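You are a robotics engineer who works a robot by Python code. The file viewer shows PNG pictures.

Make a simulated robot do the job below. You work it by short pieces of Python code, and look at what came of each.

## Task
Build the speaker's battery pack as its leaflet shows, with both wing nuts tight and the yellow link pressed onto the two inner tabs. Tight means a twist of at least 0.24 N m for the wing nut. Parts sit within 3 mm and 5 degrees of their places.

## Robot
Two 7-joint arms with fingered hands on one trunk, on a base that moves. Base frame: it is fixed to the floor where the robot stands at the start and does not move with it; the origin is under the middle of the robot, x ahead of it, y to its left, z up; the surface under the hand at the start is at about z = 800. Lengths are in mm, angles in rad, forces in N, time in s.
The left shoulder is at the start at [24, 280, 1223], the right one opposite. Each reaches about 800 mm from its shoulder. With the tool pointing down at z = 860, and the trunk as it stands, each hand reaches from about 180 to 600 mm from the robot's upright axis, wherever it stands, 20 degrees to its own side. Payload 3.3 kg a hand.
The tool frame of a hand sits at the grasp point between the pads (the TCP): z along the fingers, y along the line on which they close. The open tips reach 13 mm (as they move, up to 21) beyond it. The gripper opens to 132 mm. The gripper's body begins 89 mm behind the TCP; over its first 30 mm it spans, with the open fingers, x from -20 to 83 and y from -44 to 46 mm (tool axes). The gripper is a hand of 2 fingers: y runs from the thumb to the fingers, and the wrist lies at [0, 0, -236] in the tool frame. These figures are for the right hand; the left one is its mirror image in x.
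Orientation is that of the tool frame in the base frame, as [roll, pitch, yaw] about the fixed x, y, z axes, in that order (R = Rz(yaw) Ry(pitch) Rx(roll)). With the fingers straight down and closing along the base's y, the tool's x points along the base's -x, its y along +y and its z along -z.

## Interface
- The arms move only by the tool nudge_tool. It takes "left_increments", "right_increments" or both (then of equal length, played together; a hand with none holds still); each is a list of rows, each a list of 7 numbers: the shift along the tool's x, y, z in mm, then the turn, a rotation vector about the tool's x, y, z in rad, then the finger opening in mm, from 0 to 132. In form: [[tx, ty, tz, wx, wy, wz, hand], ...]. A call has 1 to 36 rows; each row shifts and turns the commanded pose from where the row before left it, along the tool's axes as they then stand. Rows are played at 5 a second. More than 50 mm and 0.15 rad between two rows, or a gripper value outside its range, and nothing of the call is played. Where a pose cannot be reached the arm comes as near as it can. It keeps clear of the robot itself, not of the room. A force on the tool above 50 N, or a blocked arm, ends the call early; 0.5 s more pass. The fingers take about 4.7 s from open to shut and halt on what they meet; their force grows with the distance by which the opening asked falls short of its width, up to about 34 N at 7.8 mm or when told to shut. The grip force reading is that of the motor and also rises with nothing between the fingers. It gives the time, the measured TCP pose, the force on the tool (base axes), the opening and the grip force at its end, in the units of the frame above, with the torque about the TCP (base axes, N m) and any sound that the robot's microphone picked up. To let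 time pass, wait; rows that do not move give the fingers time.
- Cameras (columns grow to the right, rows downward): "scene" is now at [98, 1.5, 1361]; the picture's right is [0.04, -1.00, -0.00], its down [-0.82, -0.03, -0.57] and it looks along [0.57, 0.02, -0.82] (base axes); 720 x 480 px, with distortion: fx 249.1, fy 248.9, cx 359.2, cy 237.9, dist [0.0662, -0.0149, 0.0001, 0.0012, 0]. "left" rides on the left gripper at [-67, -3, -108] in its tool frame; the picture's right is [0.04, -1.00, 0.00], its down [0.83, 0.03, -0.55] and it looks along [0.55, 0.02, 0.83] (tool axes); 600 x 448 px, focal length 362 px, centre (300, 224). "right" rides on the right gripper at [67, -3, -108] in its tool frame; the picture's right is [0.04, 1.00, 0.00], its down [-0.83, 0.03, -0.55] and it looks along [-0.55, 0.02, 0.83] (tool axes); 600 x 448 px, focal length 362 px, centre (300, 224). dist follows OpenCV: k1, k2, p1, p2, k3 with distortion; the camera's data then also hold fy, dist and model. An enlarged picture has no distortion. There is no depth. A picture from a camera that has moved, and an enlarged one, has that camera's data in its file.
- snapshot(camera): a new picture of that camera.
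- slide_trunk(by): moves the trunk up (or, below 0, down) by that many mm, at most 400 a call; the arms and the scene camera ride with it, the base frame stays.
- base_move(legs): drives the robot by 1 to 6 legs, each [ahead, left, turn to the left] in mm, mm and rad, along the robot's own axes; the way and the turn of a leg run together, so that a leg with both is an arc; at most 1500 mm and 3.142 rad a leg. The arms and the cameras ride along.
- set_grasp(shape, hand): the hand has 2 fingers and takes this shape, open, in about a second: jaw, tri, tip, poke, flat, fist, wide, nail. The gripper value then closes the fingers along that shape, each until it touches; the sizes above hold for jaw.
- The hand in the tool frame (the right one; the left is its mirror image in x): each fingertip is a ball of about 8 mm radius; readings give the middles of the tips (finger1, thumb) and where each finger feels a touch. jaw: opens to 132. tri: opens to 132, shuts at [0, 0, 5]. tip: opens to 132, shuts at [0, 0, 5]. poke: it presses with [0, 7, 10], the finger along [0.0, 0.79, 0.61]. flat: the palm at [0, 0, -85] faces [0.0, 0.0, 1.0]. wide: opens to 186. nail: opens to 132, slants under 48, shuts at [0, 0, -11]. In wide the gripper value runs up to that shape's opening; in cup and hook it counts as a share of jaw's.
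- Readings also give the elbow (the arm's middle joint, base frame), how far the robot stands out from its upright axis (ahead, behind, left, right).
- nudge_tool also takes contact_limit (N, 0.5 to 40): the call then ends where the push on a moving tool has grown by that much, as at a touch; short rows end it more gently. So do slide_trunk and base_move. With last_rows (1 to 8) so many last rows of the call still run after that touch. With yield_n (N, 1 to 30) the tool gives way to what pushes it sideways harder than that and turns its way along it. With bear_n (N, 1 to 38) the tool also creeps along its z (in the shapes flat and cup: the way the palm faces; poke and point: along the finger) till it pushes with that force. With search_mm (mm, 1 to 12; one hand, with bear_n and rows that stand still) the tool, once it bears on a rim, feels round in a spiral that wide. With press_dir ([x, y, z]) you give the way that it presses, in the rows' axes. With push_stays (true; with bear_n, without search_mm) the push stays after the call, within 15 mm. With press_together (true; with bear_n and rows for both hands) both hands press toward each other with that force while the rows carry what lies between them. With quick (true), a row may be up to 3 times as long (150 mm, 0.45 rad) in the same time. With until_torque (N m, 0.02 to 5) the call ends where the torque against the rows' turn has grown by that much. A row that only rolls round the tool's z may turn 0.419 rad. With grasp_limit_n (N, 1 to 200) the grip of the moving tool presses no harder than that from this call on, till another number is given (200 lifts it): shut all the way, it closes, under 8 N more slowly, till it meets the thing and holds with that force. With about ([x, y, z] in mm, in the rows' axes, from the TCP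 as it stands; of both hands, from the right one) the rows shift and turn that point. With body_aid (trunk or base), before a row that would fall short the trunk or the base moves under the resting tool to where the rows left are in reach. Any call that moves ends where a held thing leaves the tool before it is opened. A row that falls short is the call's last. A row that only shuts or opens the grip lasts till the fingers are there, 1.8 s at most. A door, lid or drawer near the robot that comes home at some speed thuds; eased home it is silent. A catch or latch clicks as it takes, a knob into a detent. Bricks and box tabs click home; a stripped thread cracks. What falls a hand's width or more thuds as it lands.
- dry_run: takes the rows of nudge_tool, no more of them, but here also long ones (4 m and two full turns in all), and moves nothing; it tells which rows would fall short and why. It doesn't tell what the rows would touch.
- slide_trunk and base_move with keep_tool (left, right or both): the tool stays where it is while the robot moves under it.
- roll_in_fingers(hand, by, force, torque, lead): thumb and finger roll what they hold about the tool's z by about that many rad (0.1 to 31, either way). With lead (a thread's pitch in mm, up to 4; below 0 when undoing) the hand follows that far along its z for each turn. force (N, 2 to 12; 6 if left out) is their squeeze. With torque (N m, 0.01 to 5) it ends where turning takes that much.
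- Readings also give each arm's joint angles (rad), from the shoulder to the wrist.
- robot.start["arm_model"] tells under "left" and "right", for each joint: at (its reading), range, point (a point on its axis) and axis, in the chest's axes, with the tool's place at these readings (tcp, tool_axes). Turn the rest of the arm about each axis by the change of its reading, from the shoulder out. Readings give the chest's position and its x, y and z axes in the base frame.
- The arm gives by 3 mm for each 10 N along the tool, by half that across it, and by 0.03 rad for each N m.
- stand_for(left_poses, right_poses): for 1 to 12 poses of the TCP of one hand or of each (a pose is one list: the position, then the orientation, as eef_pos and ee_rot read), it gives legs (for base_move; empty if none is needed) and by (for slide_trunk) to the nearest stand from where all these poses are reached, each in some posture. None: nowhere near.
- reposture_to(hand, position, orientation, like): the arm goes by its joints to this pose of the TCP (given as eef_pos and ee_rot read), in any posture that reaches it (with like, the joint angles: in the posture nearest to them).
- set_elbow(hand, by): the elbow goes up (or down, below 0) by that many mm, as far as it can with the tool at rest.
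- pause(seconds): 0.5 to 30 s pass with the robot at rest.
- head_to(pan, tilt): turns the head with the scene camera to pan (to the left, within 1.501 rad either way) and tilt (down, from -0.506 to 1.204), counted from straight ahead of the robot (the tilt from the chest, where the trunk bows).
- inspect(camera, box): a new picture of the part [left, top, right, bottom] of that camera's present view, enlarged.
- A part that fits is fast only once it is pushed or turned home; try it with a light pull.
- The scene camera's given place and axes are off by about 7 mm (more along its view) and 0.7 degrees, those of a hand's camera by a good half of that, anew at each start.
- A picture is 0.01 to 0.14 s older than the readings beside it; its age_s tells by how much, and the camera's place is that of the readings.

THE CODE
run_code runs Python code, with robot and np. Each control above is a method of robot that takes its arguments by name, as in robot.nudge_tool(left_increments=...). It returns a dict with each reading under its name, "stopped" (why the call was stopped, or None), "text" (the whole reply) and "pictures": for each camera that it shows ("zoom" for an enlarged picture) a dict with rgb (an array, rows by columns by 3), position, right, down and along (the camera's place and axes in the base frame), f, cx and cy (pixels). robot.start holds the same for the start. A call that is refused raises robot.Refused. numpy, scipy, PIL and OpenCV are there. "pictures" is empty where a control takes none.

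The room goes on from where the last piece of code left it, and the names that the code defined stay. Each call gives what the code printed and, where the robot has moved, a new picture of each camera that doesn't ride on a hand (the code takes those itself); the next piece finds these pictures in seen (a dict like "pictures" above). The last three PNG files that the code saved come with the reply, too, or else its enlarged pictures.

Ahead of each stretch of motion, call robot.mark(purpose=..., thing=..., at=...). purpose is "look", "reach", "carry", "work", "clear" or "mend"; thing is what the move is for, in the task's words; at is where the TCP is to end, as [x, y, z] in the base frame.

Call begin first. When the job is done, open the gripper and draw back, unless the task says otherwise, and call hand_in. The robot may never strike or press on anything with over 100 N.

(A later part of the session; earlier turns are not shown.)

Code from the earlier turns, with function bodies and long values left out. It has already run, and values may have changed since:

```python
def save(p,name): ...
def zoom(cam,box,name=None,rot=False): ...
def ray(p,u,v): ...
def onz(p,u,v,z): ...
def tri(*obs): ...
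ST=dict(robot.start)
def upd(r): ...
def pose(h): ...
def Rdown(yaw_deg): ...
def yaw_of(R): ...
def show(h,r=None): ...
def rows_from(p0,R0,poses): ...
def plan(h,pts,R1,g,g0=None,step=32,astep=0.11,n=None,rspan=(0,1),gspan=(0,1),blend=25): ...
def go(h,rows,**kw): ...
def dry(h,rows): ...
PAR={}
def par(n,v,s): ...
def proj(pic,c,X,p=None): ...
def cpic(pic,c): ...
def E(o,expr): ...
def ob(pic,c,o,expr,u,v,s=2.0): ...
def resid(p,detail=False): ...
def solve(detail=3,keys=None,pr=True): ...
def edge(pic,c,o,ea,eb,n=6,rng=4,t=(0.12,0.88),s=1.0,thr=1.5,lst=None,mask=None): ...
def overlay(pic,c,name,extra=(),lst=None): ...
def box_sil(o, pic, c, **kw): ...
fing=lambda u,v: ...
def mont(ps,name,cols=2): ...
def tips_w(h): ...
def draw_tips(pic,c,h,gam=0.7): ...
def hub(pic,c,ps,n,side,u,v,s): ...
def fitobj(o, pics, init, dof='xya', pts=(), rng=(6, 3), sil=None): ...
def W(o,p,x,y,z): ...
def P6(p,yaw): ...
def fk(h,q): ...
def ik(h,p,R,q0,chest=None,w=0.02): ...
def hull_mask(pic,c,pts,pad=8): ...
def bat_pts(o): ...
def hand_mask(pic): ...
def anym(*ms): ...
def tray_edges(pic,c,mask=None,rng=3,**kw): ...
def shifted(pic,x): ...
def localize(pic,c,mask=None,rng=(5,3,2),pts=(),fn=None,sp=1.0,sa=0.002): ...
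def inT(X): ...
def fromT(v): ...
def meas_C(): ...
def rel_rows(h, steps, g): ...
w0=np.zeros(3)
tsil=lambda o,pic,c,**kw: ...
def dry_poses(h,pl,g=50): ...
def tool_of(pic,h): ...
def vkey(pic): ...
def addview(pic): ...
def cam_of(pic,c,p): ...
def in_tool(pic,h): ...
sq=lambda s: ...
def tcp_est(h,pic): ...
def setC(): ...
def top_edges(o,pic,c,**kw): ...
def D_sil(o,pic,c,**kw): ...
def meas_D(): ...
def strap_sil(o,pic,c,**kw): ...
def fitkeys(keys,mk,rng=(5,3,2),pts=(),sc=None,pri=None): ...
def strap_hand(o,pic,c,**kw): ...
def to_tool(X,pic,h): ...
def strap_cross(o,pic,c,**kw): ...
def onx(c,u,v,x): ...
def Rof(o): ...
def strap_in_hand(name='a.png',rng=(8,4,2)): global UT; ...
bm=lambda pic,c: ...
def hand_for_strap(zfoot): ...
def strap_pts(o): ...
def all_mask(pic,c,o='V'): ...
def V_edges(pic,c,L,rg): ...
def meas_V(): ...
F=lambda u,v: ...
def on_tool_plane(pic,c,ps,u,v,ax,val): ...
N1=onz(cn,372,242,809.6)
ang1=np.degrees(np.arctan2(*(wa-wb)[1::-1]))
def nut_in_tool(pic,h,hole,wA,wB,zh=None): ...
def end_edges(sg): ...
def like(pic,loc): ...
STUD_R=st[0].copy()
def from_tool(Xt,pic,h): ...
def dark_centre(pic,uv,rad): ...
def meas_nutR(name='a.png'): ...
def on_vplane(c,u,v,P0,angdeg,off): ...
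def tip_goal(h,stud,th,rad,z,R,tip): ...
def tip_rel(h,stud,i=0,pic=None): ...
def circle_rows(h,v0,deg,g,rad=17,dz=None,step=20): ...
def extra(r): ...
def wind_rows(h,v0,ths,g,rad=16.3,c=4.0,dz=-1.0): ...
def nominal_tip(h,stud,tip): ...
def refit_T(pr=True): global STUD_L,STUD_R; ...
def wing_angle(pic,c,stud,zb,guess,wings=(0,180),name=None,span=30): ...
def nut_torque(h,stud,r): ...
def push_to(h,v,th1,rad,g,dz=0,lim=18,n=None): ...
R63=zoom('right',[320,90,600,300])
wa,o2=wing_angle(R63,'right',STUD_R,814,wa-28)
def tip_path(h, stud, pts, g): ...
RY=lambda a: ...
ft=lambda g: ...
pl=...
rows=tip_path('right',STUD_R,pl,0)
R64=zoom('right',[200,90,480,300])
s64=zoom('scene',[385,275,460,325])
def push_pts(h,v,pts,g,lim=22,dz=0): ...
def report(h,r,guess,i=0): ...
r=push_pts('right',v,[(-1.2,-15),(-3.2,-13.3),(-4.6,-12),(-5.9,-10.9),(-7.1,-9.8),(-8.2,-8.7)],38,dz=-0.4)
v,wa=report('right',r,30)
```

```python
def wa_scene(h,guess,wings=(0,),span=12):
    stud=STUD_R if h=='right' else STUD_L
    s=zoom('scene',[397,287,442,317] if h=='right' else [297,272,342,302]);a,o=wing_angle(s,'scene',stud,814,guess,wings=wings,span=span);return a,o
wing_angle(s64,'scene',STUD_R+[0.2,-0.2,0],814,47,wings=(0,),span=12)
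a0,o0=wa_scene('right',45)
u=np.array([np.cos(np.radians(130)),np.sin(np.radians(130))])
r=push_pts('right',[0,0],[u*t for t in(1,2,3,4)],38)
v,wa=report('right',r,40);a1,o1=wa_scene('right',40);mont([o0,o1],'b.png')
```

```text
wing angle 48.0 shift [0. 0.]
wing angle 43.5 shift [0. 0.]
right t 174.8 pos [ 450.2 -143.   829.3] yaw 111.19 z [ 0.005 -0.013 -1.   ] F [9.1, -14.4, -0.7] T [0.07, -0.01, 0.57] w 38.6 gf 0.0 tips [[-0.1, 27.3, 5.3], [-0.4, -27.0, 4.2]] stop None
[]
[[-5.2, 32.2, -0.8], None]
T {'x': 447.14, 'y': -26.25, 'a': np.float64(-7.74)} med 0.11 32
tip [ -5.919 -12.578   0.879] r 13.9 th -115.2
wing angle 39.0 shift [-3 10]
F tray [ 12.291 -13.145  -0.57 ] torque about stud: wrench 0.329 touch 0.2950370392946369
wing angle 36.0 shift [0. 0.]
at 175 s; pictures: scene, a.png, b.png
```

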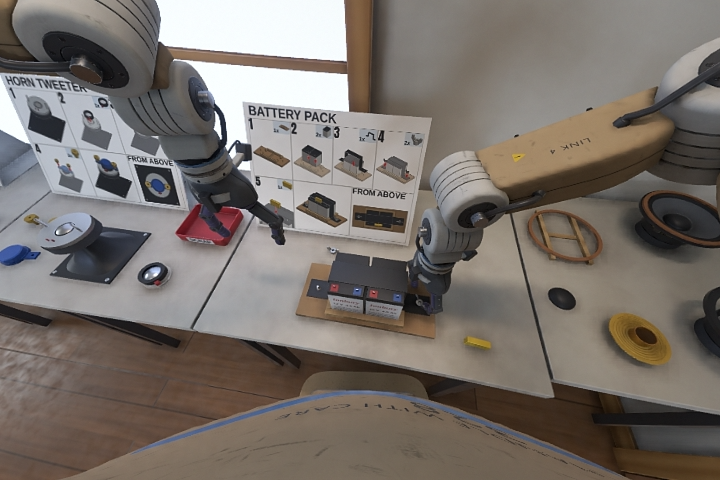

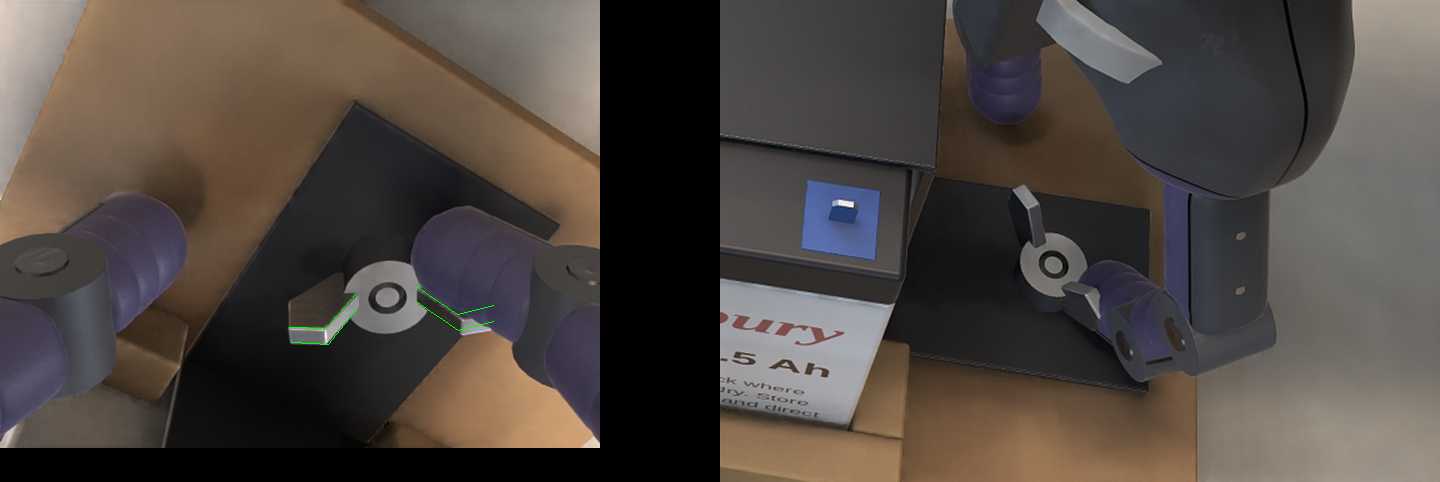

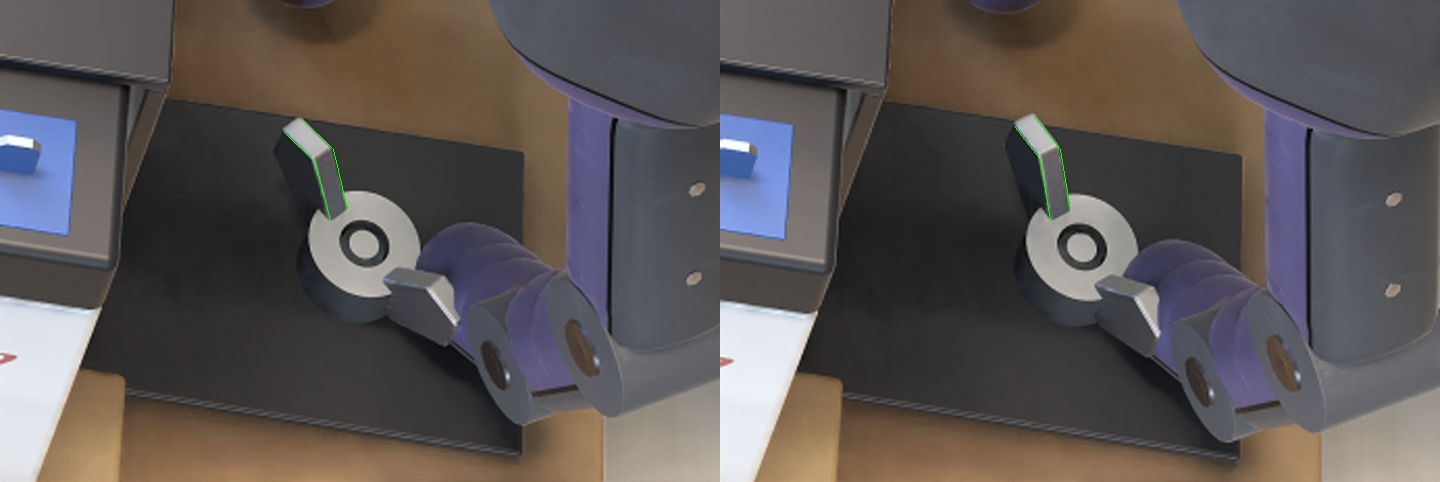

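```python
import inspect as _I
show('right'); show('left')
```

```text
right t 174.8 pos [ 450.2 -143.   829.3] yaw 111.19 z [ 0.005 -0.013 -1.   ] F [9.1, -14.4, -0.7] T [0.07, -0.01, 0.57] w 38.6 gf 0.0 tips [[-0.1, 27.3, 5.3], [-0.4, -27.0, 4.2]] stop None
left t 174.8 pos [488.9 189.7 984.1] yaw -7.65 z [-0.002  0.003 -1.   ] F [0.7, -0.6, -0.4] T [-0.01, 0.05, 0.0] w 84.7 gf 0.0 tips [[0.0, 52.0, 5.2], [-0.4, -53.3, 4.3]] stop None
at 175 s; pictures: none, as the robot has not moved
```

```python
p,R=pose('right')
d=fromT([8.5,-10,0])
robot.mark(purpose='clear',thing='right wing nut',at=list(map(float,p+d*0.35+[0,0,30])))
r=go('right',rel_rows('right',[(d*.25,w0),(d*.55,w0),(d*.85,w0),(d+[0,0,1.5],w0),(d+[0,0,8],w0),(d*1.1+[0,0,18],w0),(d*1.2+[0,0,26],w0),(d*1.3+[0,0,30],w0)],38));extra(r)
s=refit_T();print(STUD_R,STUD_L,np.degrees(PAR['Ta']))
a,o=wa_scene('right',36)
mont([o,s,r['pictures']['right'] if 'right' in r['pictures'] else robot.snapshot(camera='right')['pictures']['right'],zoom('scene',[447,323,507,363])],'a.png')
```

```text
right t 176.7 pos [ 454.7 -151.8  859.1] yaw 110.39 z [-0.001 -0.005 -1.   ] F [0.2, 0.3, 0.1] T [-0.04, 0.01, 0.01] w 38.3 gf 0.1 tips [[-0.1, 27.3, 5.3], [-0.4, -27.0, 4.2]] stop None
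[]
T {'x': 447.29, 'y': -26.51, 'a': np.float64(-7.68)} med 0.1 35
[ 432.026 -140.796  823.824] [462.802  87.741 823.824] -7.681835221433274
wing angle 36.0 shift [0. 0.]
at 177 s; pictures: scene, a.png
```

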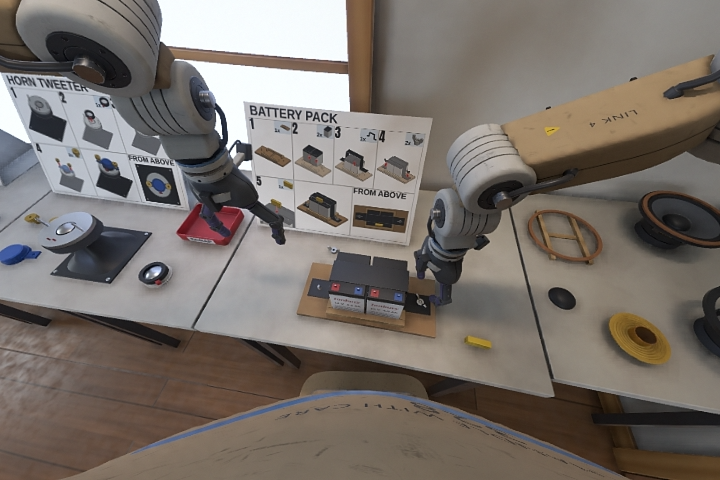

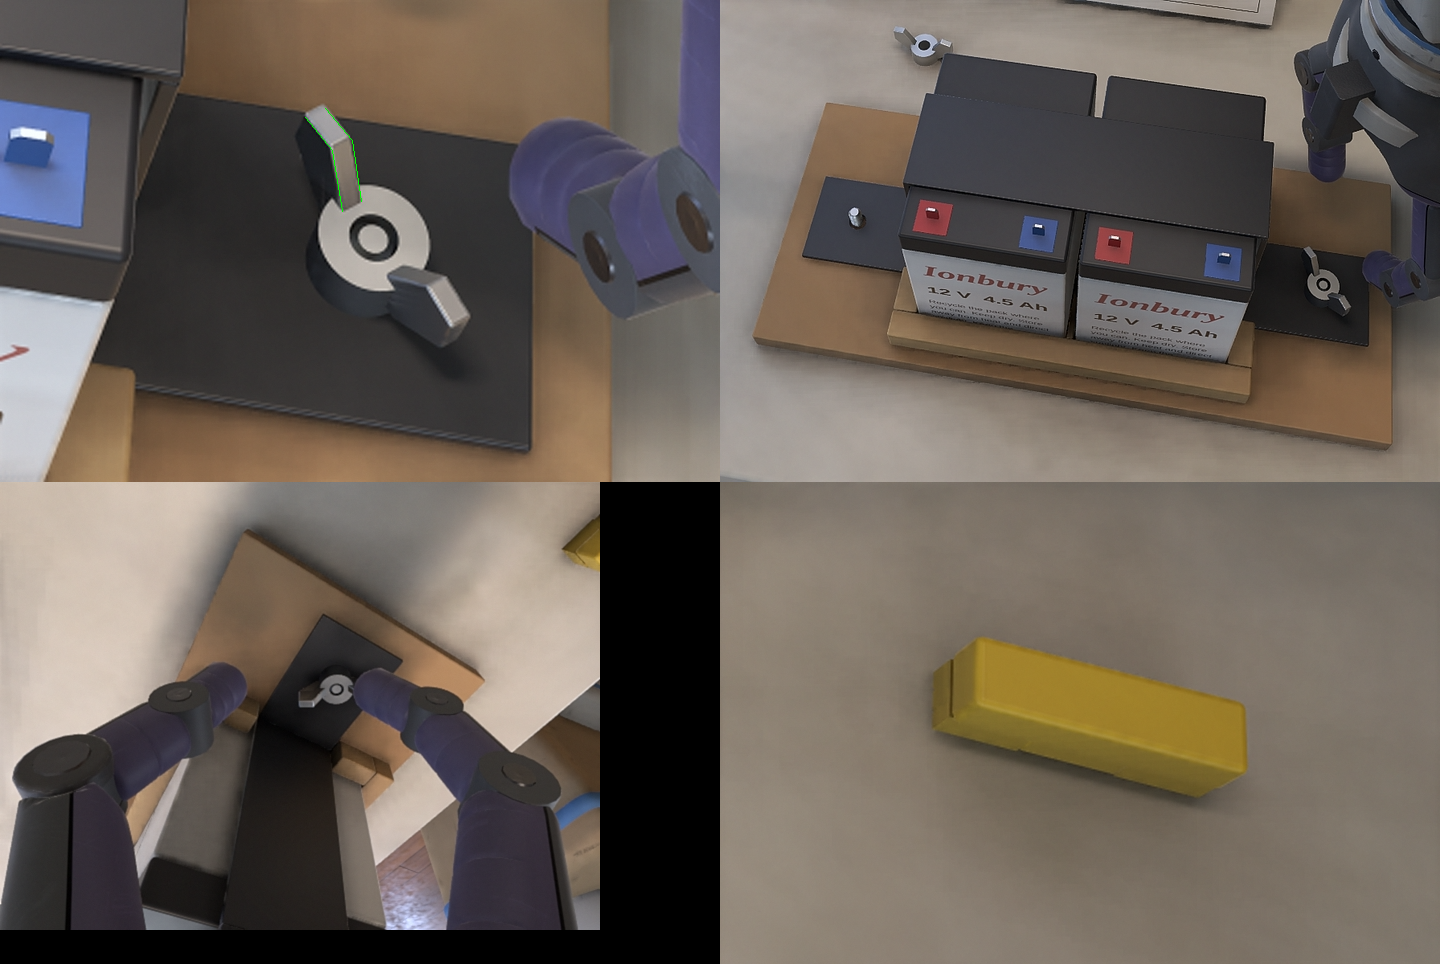

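```python
robot.mark(purpose='clear',thing='right wing nut',at=[357,-248,880])
rows=plan('right',[(425,-195,885),(357,-248,880)],Rdown(77.7),34,g0=38,rspan=(0.25,1))
dry('right',rows)
r=go('right',rows);extra(r)
s=zoom('scene',[313,237,353,264]);a,o=wing_angle(s,'scene',N1,800.0,ang1-np.degrees(PAR['Ta']),span=15)
print(a+np.degrees(PAR['Ta']))
uv=dark_centre(s,proj(s,'scene',N1)[0],3.35*s['f']/650);print(uv,onz(cpic(s,'scene'),*uv,809.7))
mont([s,o],'a.png')
Ty=np.degrees(PAR['Ta'])
dry_poses('left',[((560,100,960),72.9),((570.6,63.7,838),72.9),((570.6,63.7,796),72.9),((570.6,63.7,850),72.9),((520,130,850),100),((462.8,87.7,840),Ty+117),((462.8,87.7,814),Ty+117),((462.8,87.7,814),Ty+63)])
```

```text
every row is in reach
right fingertips at the last pose, as now bent (base frame): [[331.0, -241.0, 875.0], [383.0, -253.0, 876.0]]
right t 179.4 pos [ 357.8 -245.9  879.6] yaw 77.84 z [-0.001  0.005 -1.   ] F [-0.4, -0.4, -0.8] T [0.01, 0.0, 0.02] w 34.9 gf 0.1 tips [[0.6, 24.3, 4.8], [0.1, -25.7, 3.7]] stop None
[]
wing angle 81.56410198166697 shift [0. 0.]
73.88226676023369
(np.float64(366.3802583231446), np.float64(224.65456918518478)) [570.411  63.968 809.7  ]
every row is in reach
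left fingertips at the last pose, as now bent (base frame): [[419.0, 117.0, 808.0], [506.0, 57.0, 809.0]]
at 179 s; pictures: scene, a.png
```

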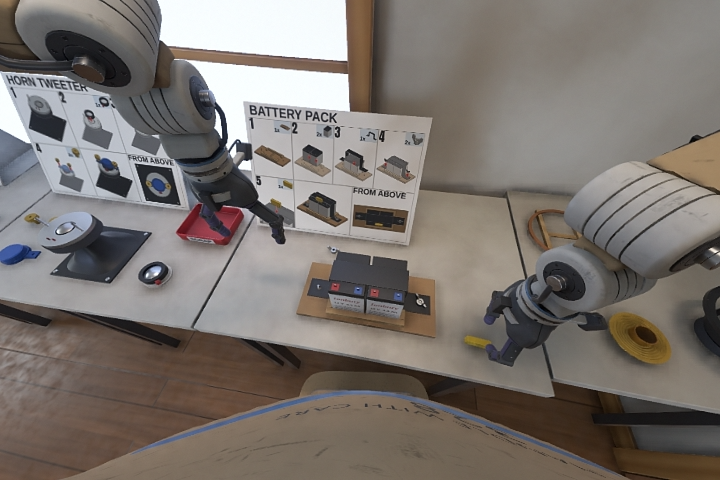

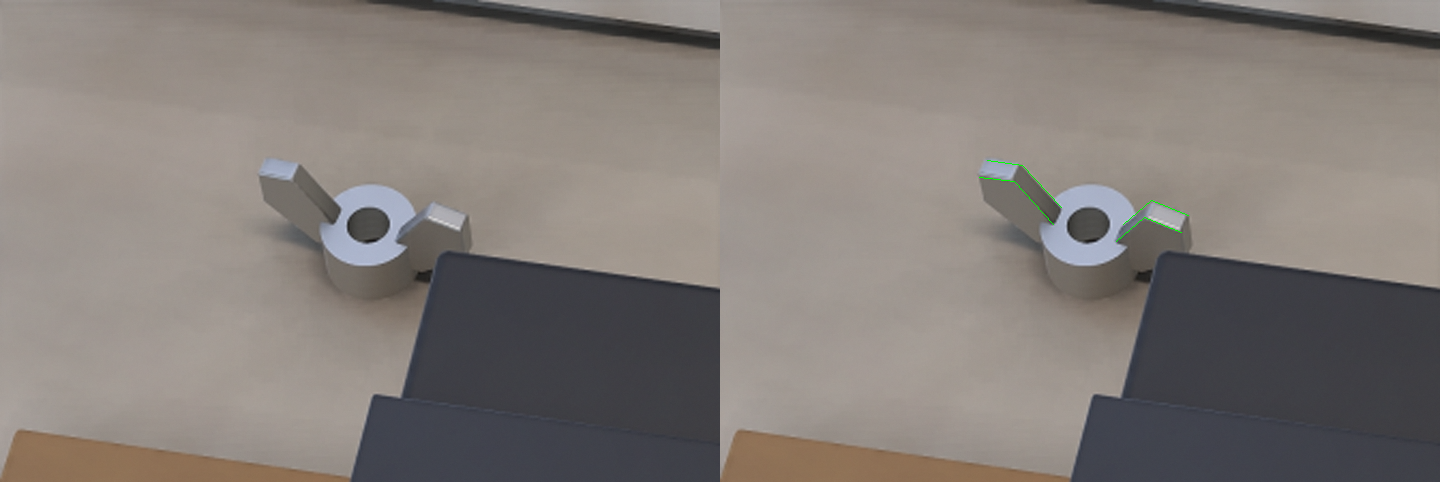

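```python
N1=np.array([570.5,63.85,809.7]);ang1=73.4
robot.mark(purpose='reach',thing='left wing nut',at=[570.5,63.9,797])
r=upd(robot.set_grasp(shape='nail',hand='left'));show('left')
rows=plan('left',[(550,90,915),(N1[0],N1[1],880),(N1[0],N1[1],845)],Rdown(ang1),26,g0=26,rspan=(0,0.8),step=22)
print(len(rows));dry('left',rows)
r=go('left',rows[:-4]);extra(r)
mont([robot.snapshot(camera='left')['pictures']['left'],zoom('scene',[260,170,410,270])],'a.png')
print({k:round(float(v),2) for k,v in PAR.items()})
```

```text
left t 180.3 pos [489.1 191.1 983.4] yaw -7.65 z [ 0.     0.001 -1.   ] F [0.1, 0.7, 0.0] T [-0.01, 0.01, -0.02] w 129.0 gf 0.2 tips [[-0.4, 73.3, 5.0], [-0.7, -73.7, 5.2]] stop None
19
every row is in reach
left fingertips at the last pose, as now bent (base frame): [[499.0, 84.0, 840.0], [641.0, 42.0, 839.0]]
left t 184.5 pos [566.7  69.2 883.4] yaw 73.32 z [-0.003 -0.    -1.   ] F [0.7, 0.1, 0.7] T [0.02, -0.01, -0.01] w 24.6 gf 0.0 tips [[0.1, 19.9, -11.2], [0.3, -22.0, -11.7]] stop None
[]
{'scene_t0': -3.47, 'scene_r0': 0.01, 'scene_t1': 0.4, 'scene_r1': -0.0, 'scene_t2': 3.7, 'scene_r2': 0.01, 'left_t0': -2.03, 'left_r0': -0.0, 'left_t1': 2.83, 'left_r1': 0.0, 'left_t2': 0.77, 'left_r2': 0.01, 'right_t0': 0.87, 'right_r0': -0.0, 'right_t1': -1.75, 'right_r1': -0.0, 'right_t2': 2.94, 'right_r2': -0.0, 'zt': 800.17, 'Tx': 447.29, 'Ty': -26.51, 'Ta': -0.13, 'bx': 64.91, 'by': 149.7, 'bt': 11.46, 'fx': 57.89, 'fy': 83.81, 'fw': 12.0, 'fh': 14.08, 'gx': 24.3, 'dv': 1.35, 'sy': 114.9, 'sh': 12.58, 'BL': 44.48, 'BW': 34.59, 'BH': 100.29, 'tx': -35.37, 'ty': 22.08, 'ts': 7.05, 'Ax': 439.15, 'Ay': 263.52, 'Aa': 0.18, 'Bx': 592.43, 'By': -216.6, 'Ba': -0.35, 'Sx': 590.07, 'Sy': -317.55, 'Sa': 1.46, 'sw': 22.17, 'sl': 75.84, 'se': 138.23, 'sH': 103.82, 'ix':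 45.77, 'iy': 72.79, 'fd_x': 9.34, 'fd_y': 69.81, 'fd_z': -16.54, 'fm_x': 9.92, 'fm_y': 58.34, 'fm_z': -48.32, 'td_x': 9.27, 'td_y': -71.42, 'td_z': -15.8, 'tm_x': 10.66, 'tm_y': -58.19, 'tm_z': -47.41, 'Cx': 452.11, 'Cy': 10.04, 'Ca': -0.13, 'v0_0': -0.61, 'v0_1': -0.33, 'v0_2': 0.14, 'v0_3': 0.0, 'v0_4': -0.0, 'v0_5': 0.0, 'v1_0': 0.34, 'v1_1': -0.48, 'v1_2': 0.27, 'v1_3': 0.0, 'v1_4': 0.0, 'v1_5': -0.0, 'v2_0': -0.31, 'v2_1': 0.3, 'v2_2': -0.61, 'v2_3': 0.0, 'v2_4': -0.0, 'v2_5': 0.0, 'v3_0': 0.18, 'v3_1': 0.43, 'v3_2': -0.87, 'v3_3': -0.0, 'v3_4': 0.0, 'v3_5': 0.0, 'v4_0': -0.62, 'v4_1': 0.37, 'v4_2': 0.78, 'v4_3': -0.0, 'v4_4': -0.0, 'v4_5': -0.0, 'v5_0': 1.02, 'v5_1': 1.15, 'v5_2': 0.3, 'v5_3': -0.0, 'v5_4': 0.0, 'v5_5': 0.0, 'v6_0': -0.36, 'v6_1': -1.28, 'v6_2': 0.23, 'v6_3': -0.0, 'v6_4': -0.0, 'v6_5': -0.0, 'Dx': 442.22, 'Dy': -63.3, 'Dz': 11.5, 'Da': -0.13, 'Dp': 0.0, 'Dq': 0.0, 'Cz': 11.5, 'Cp': 0.0, 'Cq': 0.0, 'v7_0': 0.21, 'v7_1': -0.24, 'v7_2': -0.65, 'v7_3': 0.0, 'v7_4': 0.0, 'v7_5': 0.0, 'Ux': 590.72, 'Uy': -317.15, 'Ua': 1.46, 'Uz': -1.26, 'Up': 0.0, 'Uq': 0.0, 'Hx': 3.07, 'Hy': 1.56, 'Hz': 0.76, 'Ha': 1.56, 'Hp': 0.03, 'Hq': 0.02, 'Vx': 446.81, 'Vy': -27.36, 'Vz': 11.5, 'Va': -0.13, 'Vp': 0.0, 'Vq': 0.0}
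at 185 s; pictures: scene, a.png
```

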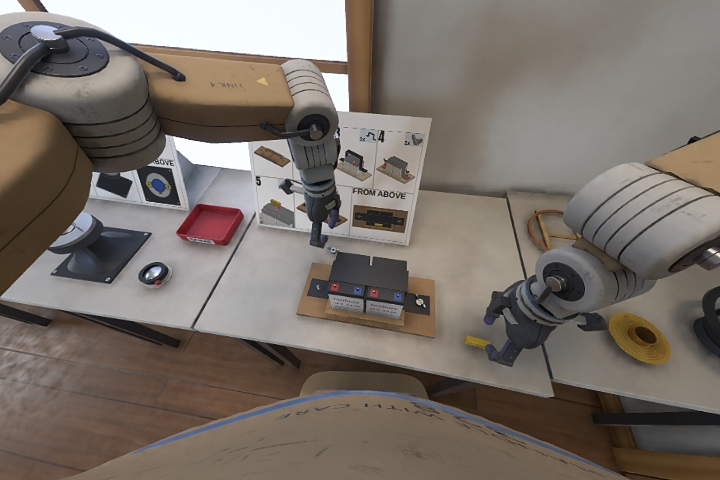

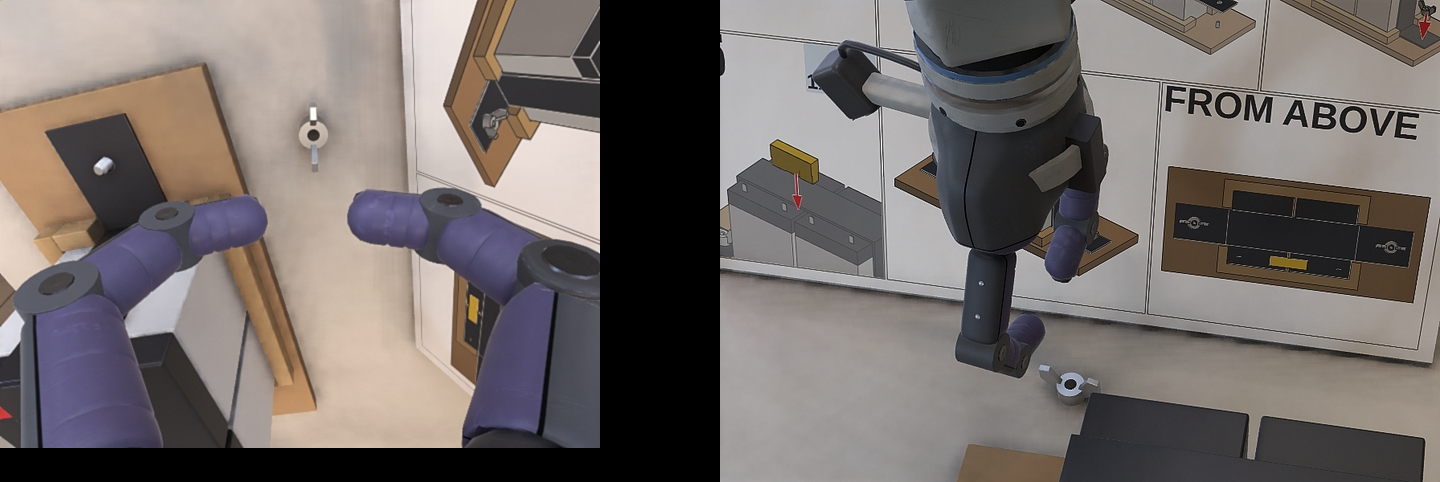

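```python
L=robot.snapshot(camera='left')['pictures']['left']
c=cpic(in_tool(L,'left'),'left')
K={}
for n,(u,v,x) in dict(td=(449,200,-9.3),tm=(570,262,-10.5),fd=(167,213,-9.3),fm=(58,284,-10.2),tm_in=(518,256,-10.5),td_in=(420,200,-9.3)).items():
    K[n]=onx(c,u,v,x);print(n,K[n])
cw=cpic(L,'left')
A=onz(cw,402,20,800.2);B=onz(cw,415,340,800.2);print('leaflet edge',A,B)
print('nut',onz(cw,313.5,135,809.7))
print('tray corners',inT(onz(cw,205,64,811.6)))
s=robot.snapshot(camera='scene')['pictures']['scene']
z1=zoom('scene',[380,105,455,155]);z2=zoom('scene',[375,215,450,265]);z3=zoom('left',[360,200,600,380])
mont([z1,z2,z3],'a.png')
```

```text
td [ -9.3   -42.087 -17.584]
tm [-10.5   -57.658 -48.053]
fd [ -9.3    40.767 -18.047]
fm [-10.2    56.187 -48.349]
tm_in [-10.5   -47.762 -45.338]
td_in [ -9.3   -33.879 -16.872]
leaflet edge [624.233  98.639 800.2  ] [ 592.71  -131.061  800.2  ]
nut [569.503  63.55  809.7  ]
tray corners [ 66.466 149.659  11.426]
at 185 s; pictures: a.png
```

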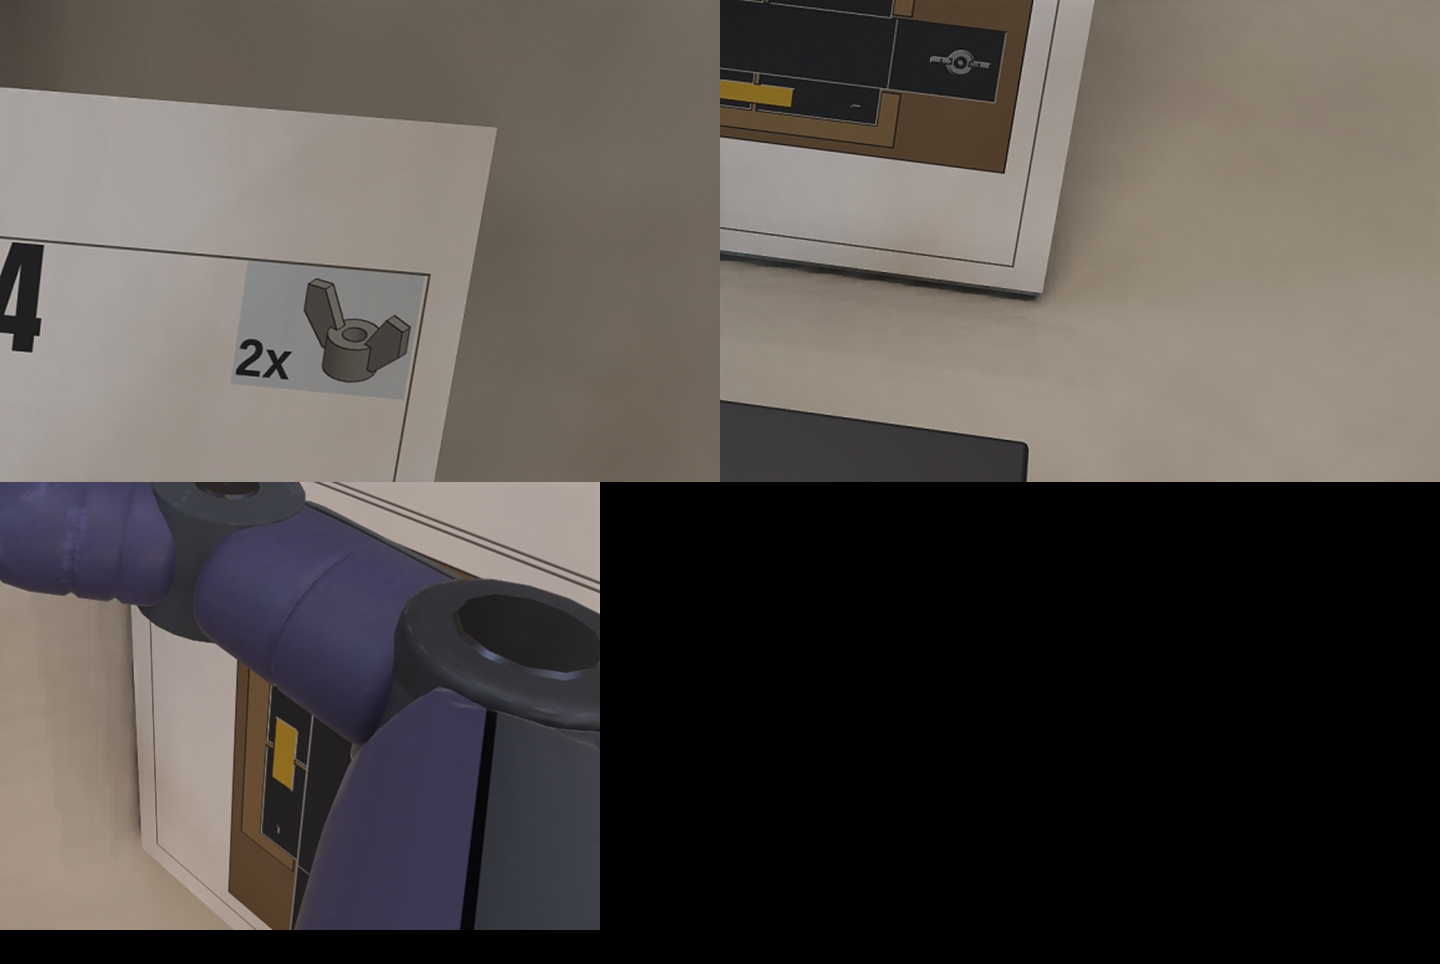

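```python
Rp=Rdown(34)
tgt=np.array([569.9,63.7])+Rp.apply([0,1.0,0])[:2]
rows=plan('left',[(tgt[0],tgt[1],830)],Rp,26,step=15)
dry('left',rows)
r=go('left',rows);extra(r)
L=robot.snapshot(camera='left')['pictures']['left']
Z=zoom('left',[200,100,440,280])
mont([L,zoom('scene',[280,200,385,270]),Z],'a.png')
```

```text
every row is in reach
left fingertips at the last pose, as now bent (base frame): [[558.0, 79.0, 840.0], [582.0, 45.0, 841.0]]
left t 186.7 pos [569.5  64.1 827.7] yaw 34.01 z [ 0.001  0.004 -1.   ] F [0.6, 0.8, -0.7] T [0.03, -0.01, -0.01] w 24.6 gf 0.1 tips [[0.1, 19.9, -11.2], [0.3, -22.0, -11.7]] stop None
[]
at 187 s; pictures: scene, a.png
```

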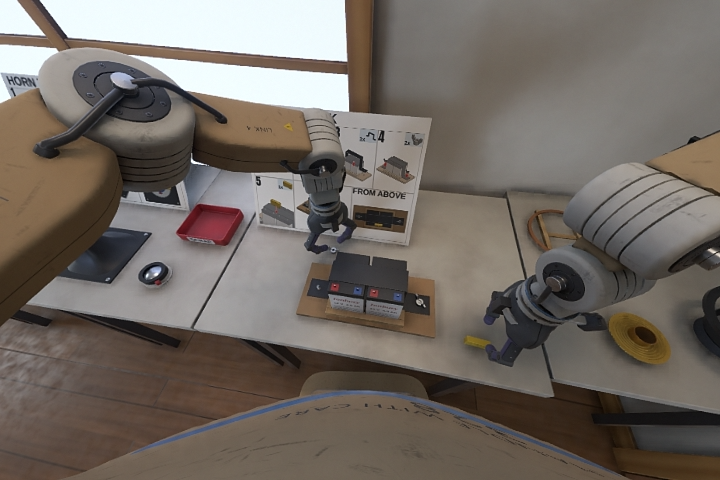

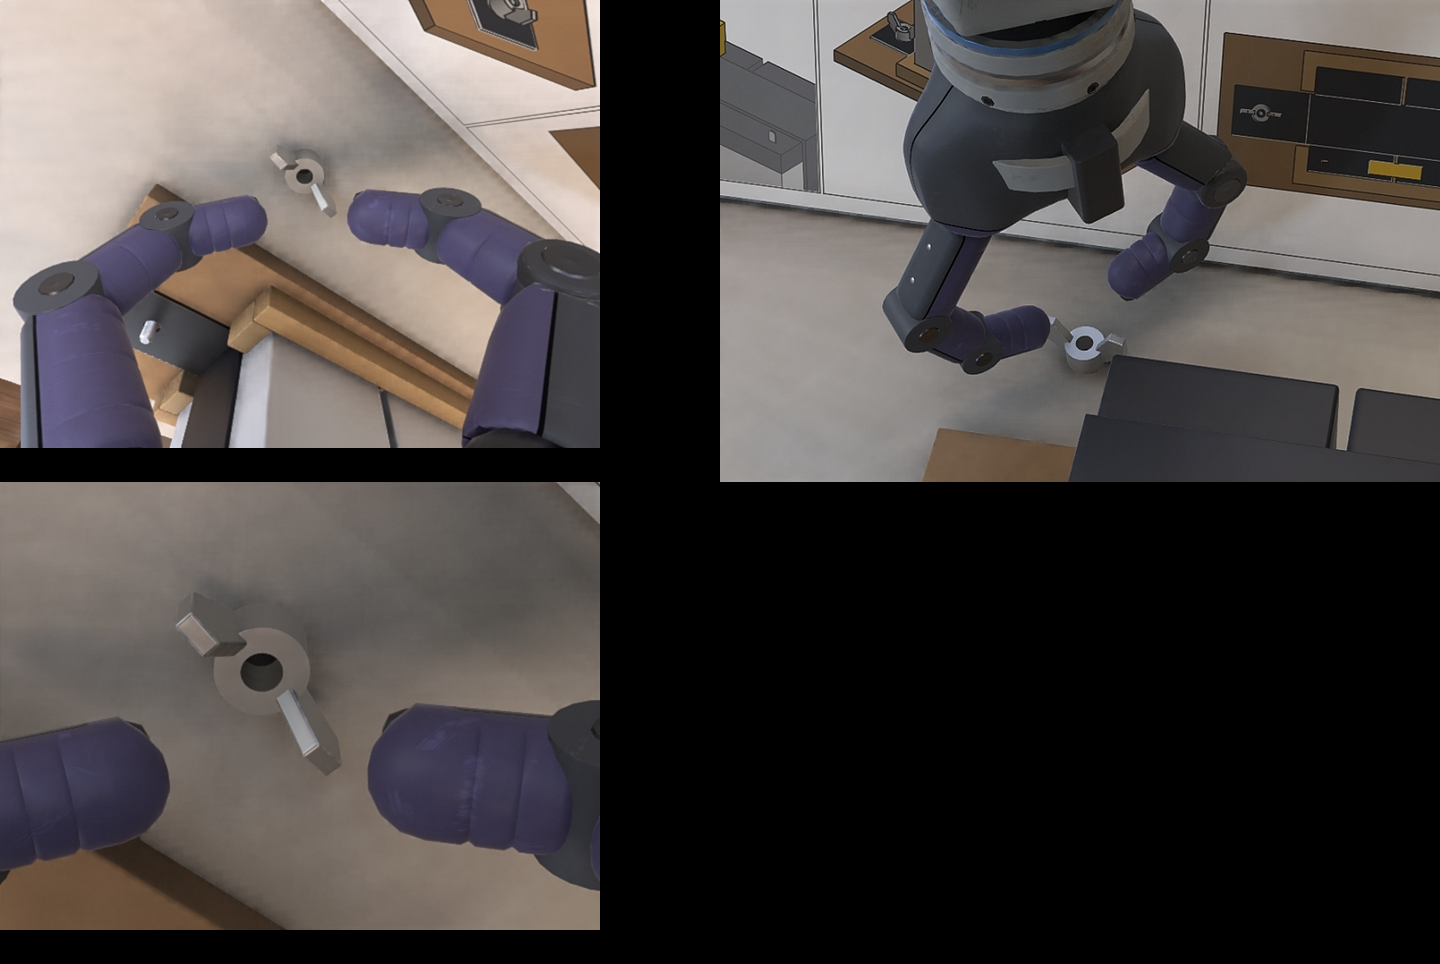

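```python
Z=zoom('left',[200,100,440,280])
p=tcp_est('left',Z);print('tcp',p)
X=onz(cpic(Z,'left'),261.7,190.3,809.7);print('nut world',X,'tool',to_tool(X,Z,'left'))
c=cpic(in_tool(Z,'left'),'left')
# fingertip ball centres from their silhouettes
print('finger',onz(c,103,301,-11.2),'thumb',onz(c,436,290,-11.7))
s=zoom('scene',[280,200,385,270])
R=pose('left')[1]
print(proj(s,'scene',np.array([p+R.apply(t) for t in ST['left_fingertips']])), proj(s,'scene',X))
print(tri((cpic(Z,'left'),261.7,190.3),(cpic(s,'scene'),364.5,343)))
print(tri((cpic(Z,'left'),103,301),(cpic(s,'scene'),310,326)),tri((cpic(Z,'left'),436,290),(cpic(s,'scene'),408,277)))
```

```text
tcp [568.754  64.079 828.254]
nut world [568.824  64.269 809.7  ] tool [-0.77  -0.198 19.123]
finger [ -0.961  20.89  -11.2  ] thumb [ -0.803 -22.086 -11.7  ]
[[306.628 327.393]
 [408.441 275.724]] [[362.374 346.535]]
(array([569.471,  63.994, 810.785]), [0.6, 0.6])
(array([557.477,  80.498, 840.015]), [1.31, 1.31]) (array([580.592,  45.674, 839.515]), [0.15, 0.15])
at 187 s; pictures: 451_zoom.png, 452_zoom.png
```

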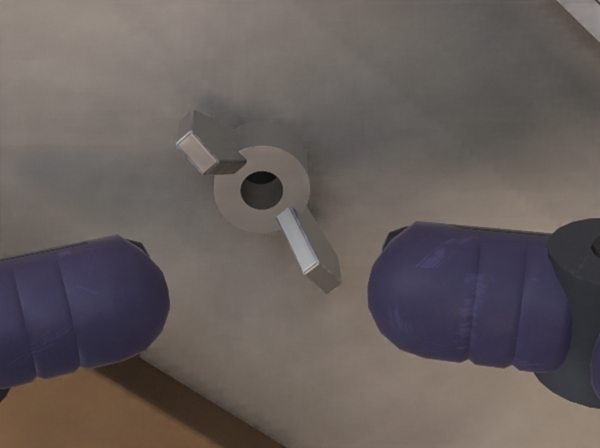

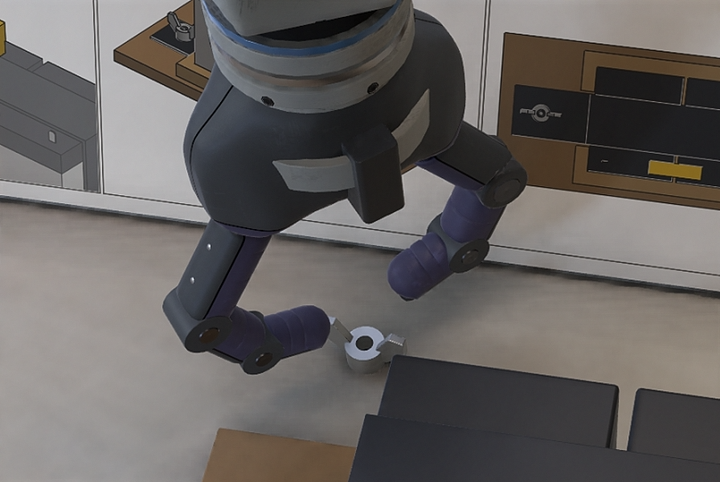

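```python
d=np.array([0.2,0.6,0])
r=go('left',rel_rows('left',[(d*min(1,k/8)+[0,0,-k],w0) for k in (4,9,14,19,23,26)],26),contact_limit=4);extra(r)
if not r['stopped']:
    r=go('left',[[0,0,0,0,0,0,26]]*4,bear_n=3);extra(r);print(r.get('left_touch'))
mont([robot.snapshot(camera='left')['pictures']['left'],zoom('scene',[285,210,390,280]),zoom('left',[200,130,440,310])],'a.png')
```

```text
left t 188.4 pos [568.5  63.3 802. ] yaw 34.13 z [ 0.002  0.002 -1.   ] F [0.0, 0.9, -0.4] T [0.0, -0.01, -0.01] w 24.6 gf 0.0 tips [[0.1, 19.9, -11.2], [0.3, -22.0, -11.7]] stop None
[]
left t 189.4 pos [568.8  62.3 798.8] yaw 34.13 z [ 0.002  0.002 -1.   ] F [1.0, 0.1, 0.1] T [0.01, -0.01, 0.03] w 24.6 gf 0.1 tips [[0.1, 19.9, -11.2], [0.3, -22.0, -11.7]] stop None
[]
None
at 189 s; pictures: scene, a.png
```

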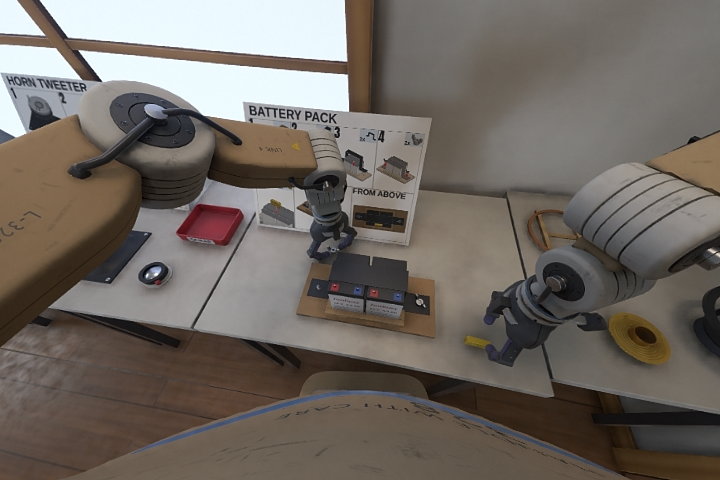

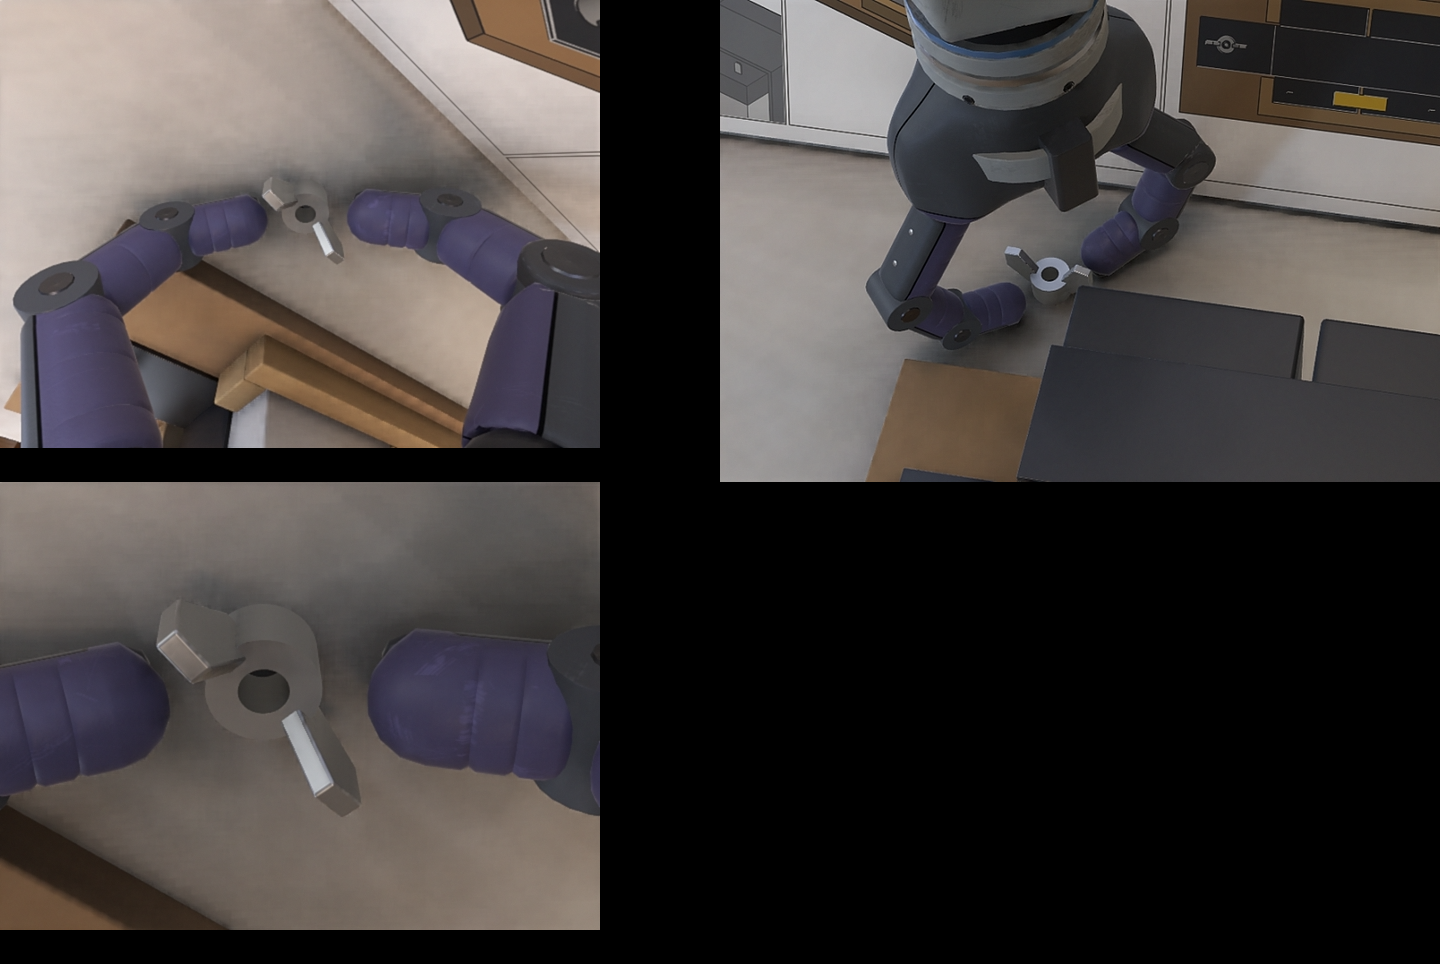

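```python
Z=zoom('left',[200,130,440,310]);s=zoom('scene',[285,210,390,280])
X,e=tri((cpic(Z,'left'),263.7,209),(cpic(s,'scene'),329.7,274));print(X,e,to_tool(X,Z,'left'),tcp_est('left',Z))
X2=onz(cpic(Z,'left'),263.7,209,809.7);t=to_tool(X2,Z,'left');print(X2,t)
dx=float(np.clip(t[0]+0.9,-1.5,1.5));print(dx)
r=go('left',[[dx/2,0,0.5,0,0,0,26]]*2+[[0,0,0,0,0,0,26]]*4,bear_n=3);extra(r);print(r.get('left_touch'))
Z=zoom('left',[200,130,440,310]);print(tcp_est('left',Z))
mont([Z,zoom('scene',[300,225,366,269])],'a.png')
```

```text
[571.014  63.274 809.379] [0.61, 0.61] [ -2.632   0.56  -11.043] [568.949  61.783 798.601]
[571.385  62.806 809.7  ] [ -2.678  -0.036 -11.364]
-1.5
left t 190.9 pos [571.   64.5 795.7] yaw 34.12 z [ 0.003  0.    -1.   ] F [0.7, -0.8, 4.7] T [-0.03, -0.02, 0.01] w 26.2 gf 0.0 tips [[0.1, 19.9, -11.2], [-0.2, -21.4, -12.6]] stop None
[]
[[1.2, 18.4, -4.0], [0.2, -21.0, -2.9]]
[570.065  63.485 796.048]
at 191 s; pictures: scene, a.png
```

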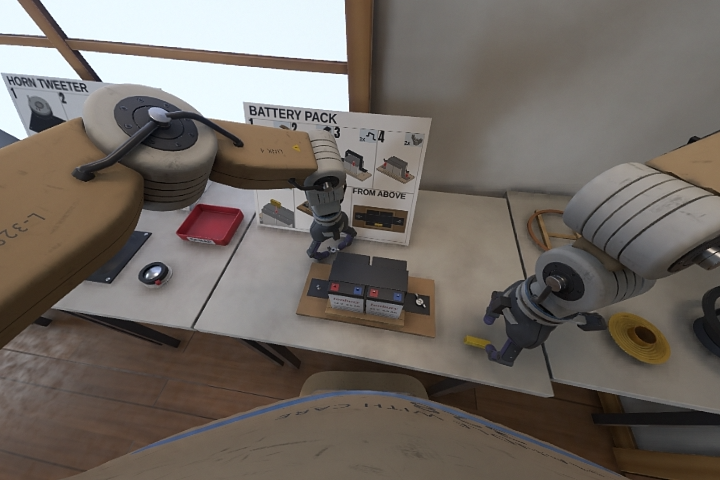

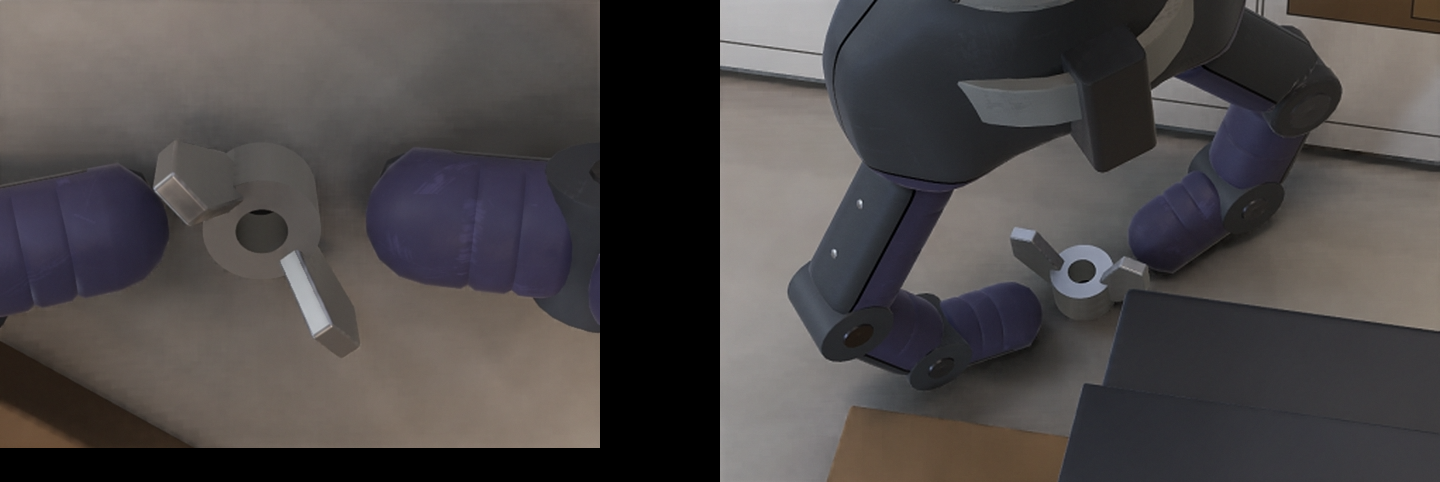

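```python
r=go('left',[[0,0,0,0,0,0,0]]*3,bear_n=2.5,grasp_limit_n=5);extra(r);print(r.get('left_touch'))
Z=zoom('left',[200,130,440,310]);print(tcp_est('left',Z))
mont([Z,zoom('scene',[300,225,366,269])],'a.png')
```

```text
left t 192.6 pos [570.9  65.  795.6] yaw 34.12 z [ 0.003  0.    -1.   ] F [-2.1, -0.5, 2.6] T [-0.01, -0.02, 0.0] w 11.1 gf 5.1 tips [[-0.5, 11.8, -11.6], [0.3, -13.9, -12.6]] stop None
[]
[[-0.7, 8.0, -9.4], [1.3, -9.5, -10.5]]
[570.015  63.935 795.948]
at 193 s; pictures: scene, a.png
```

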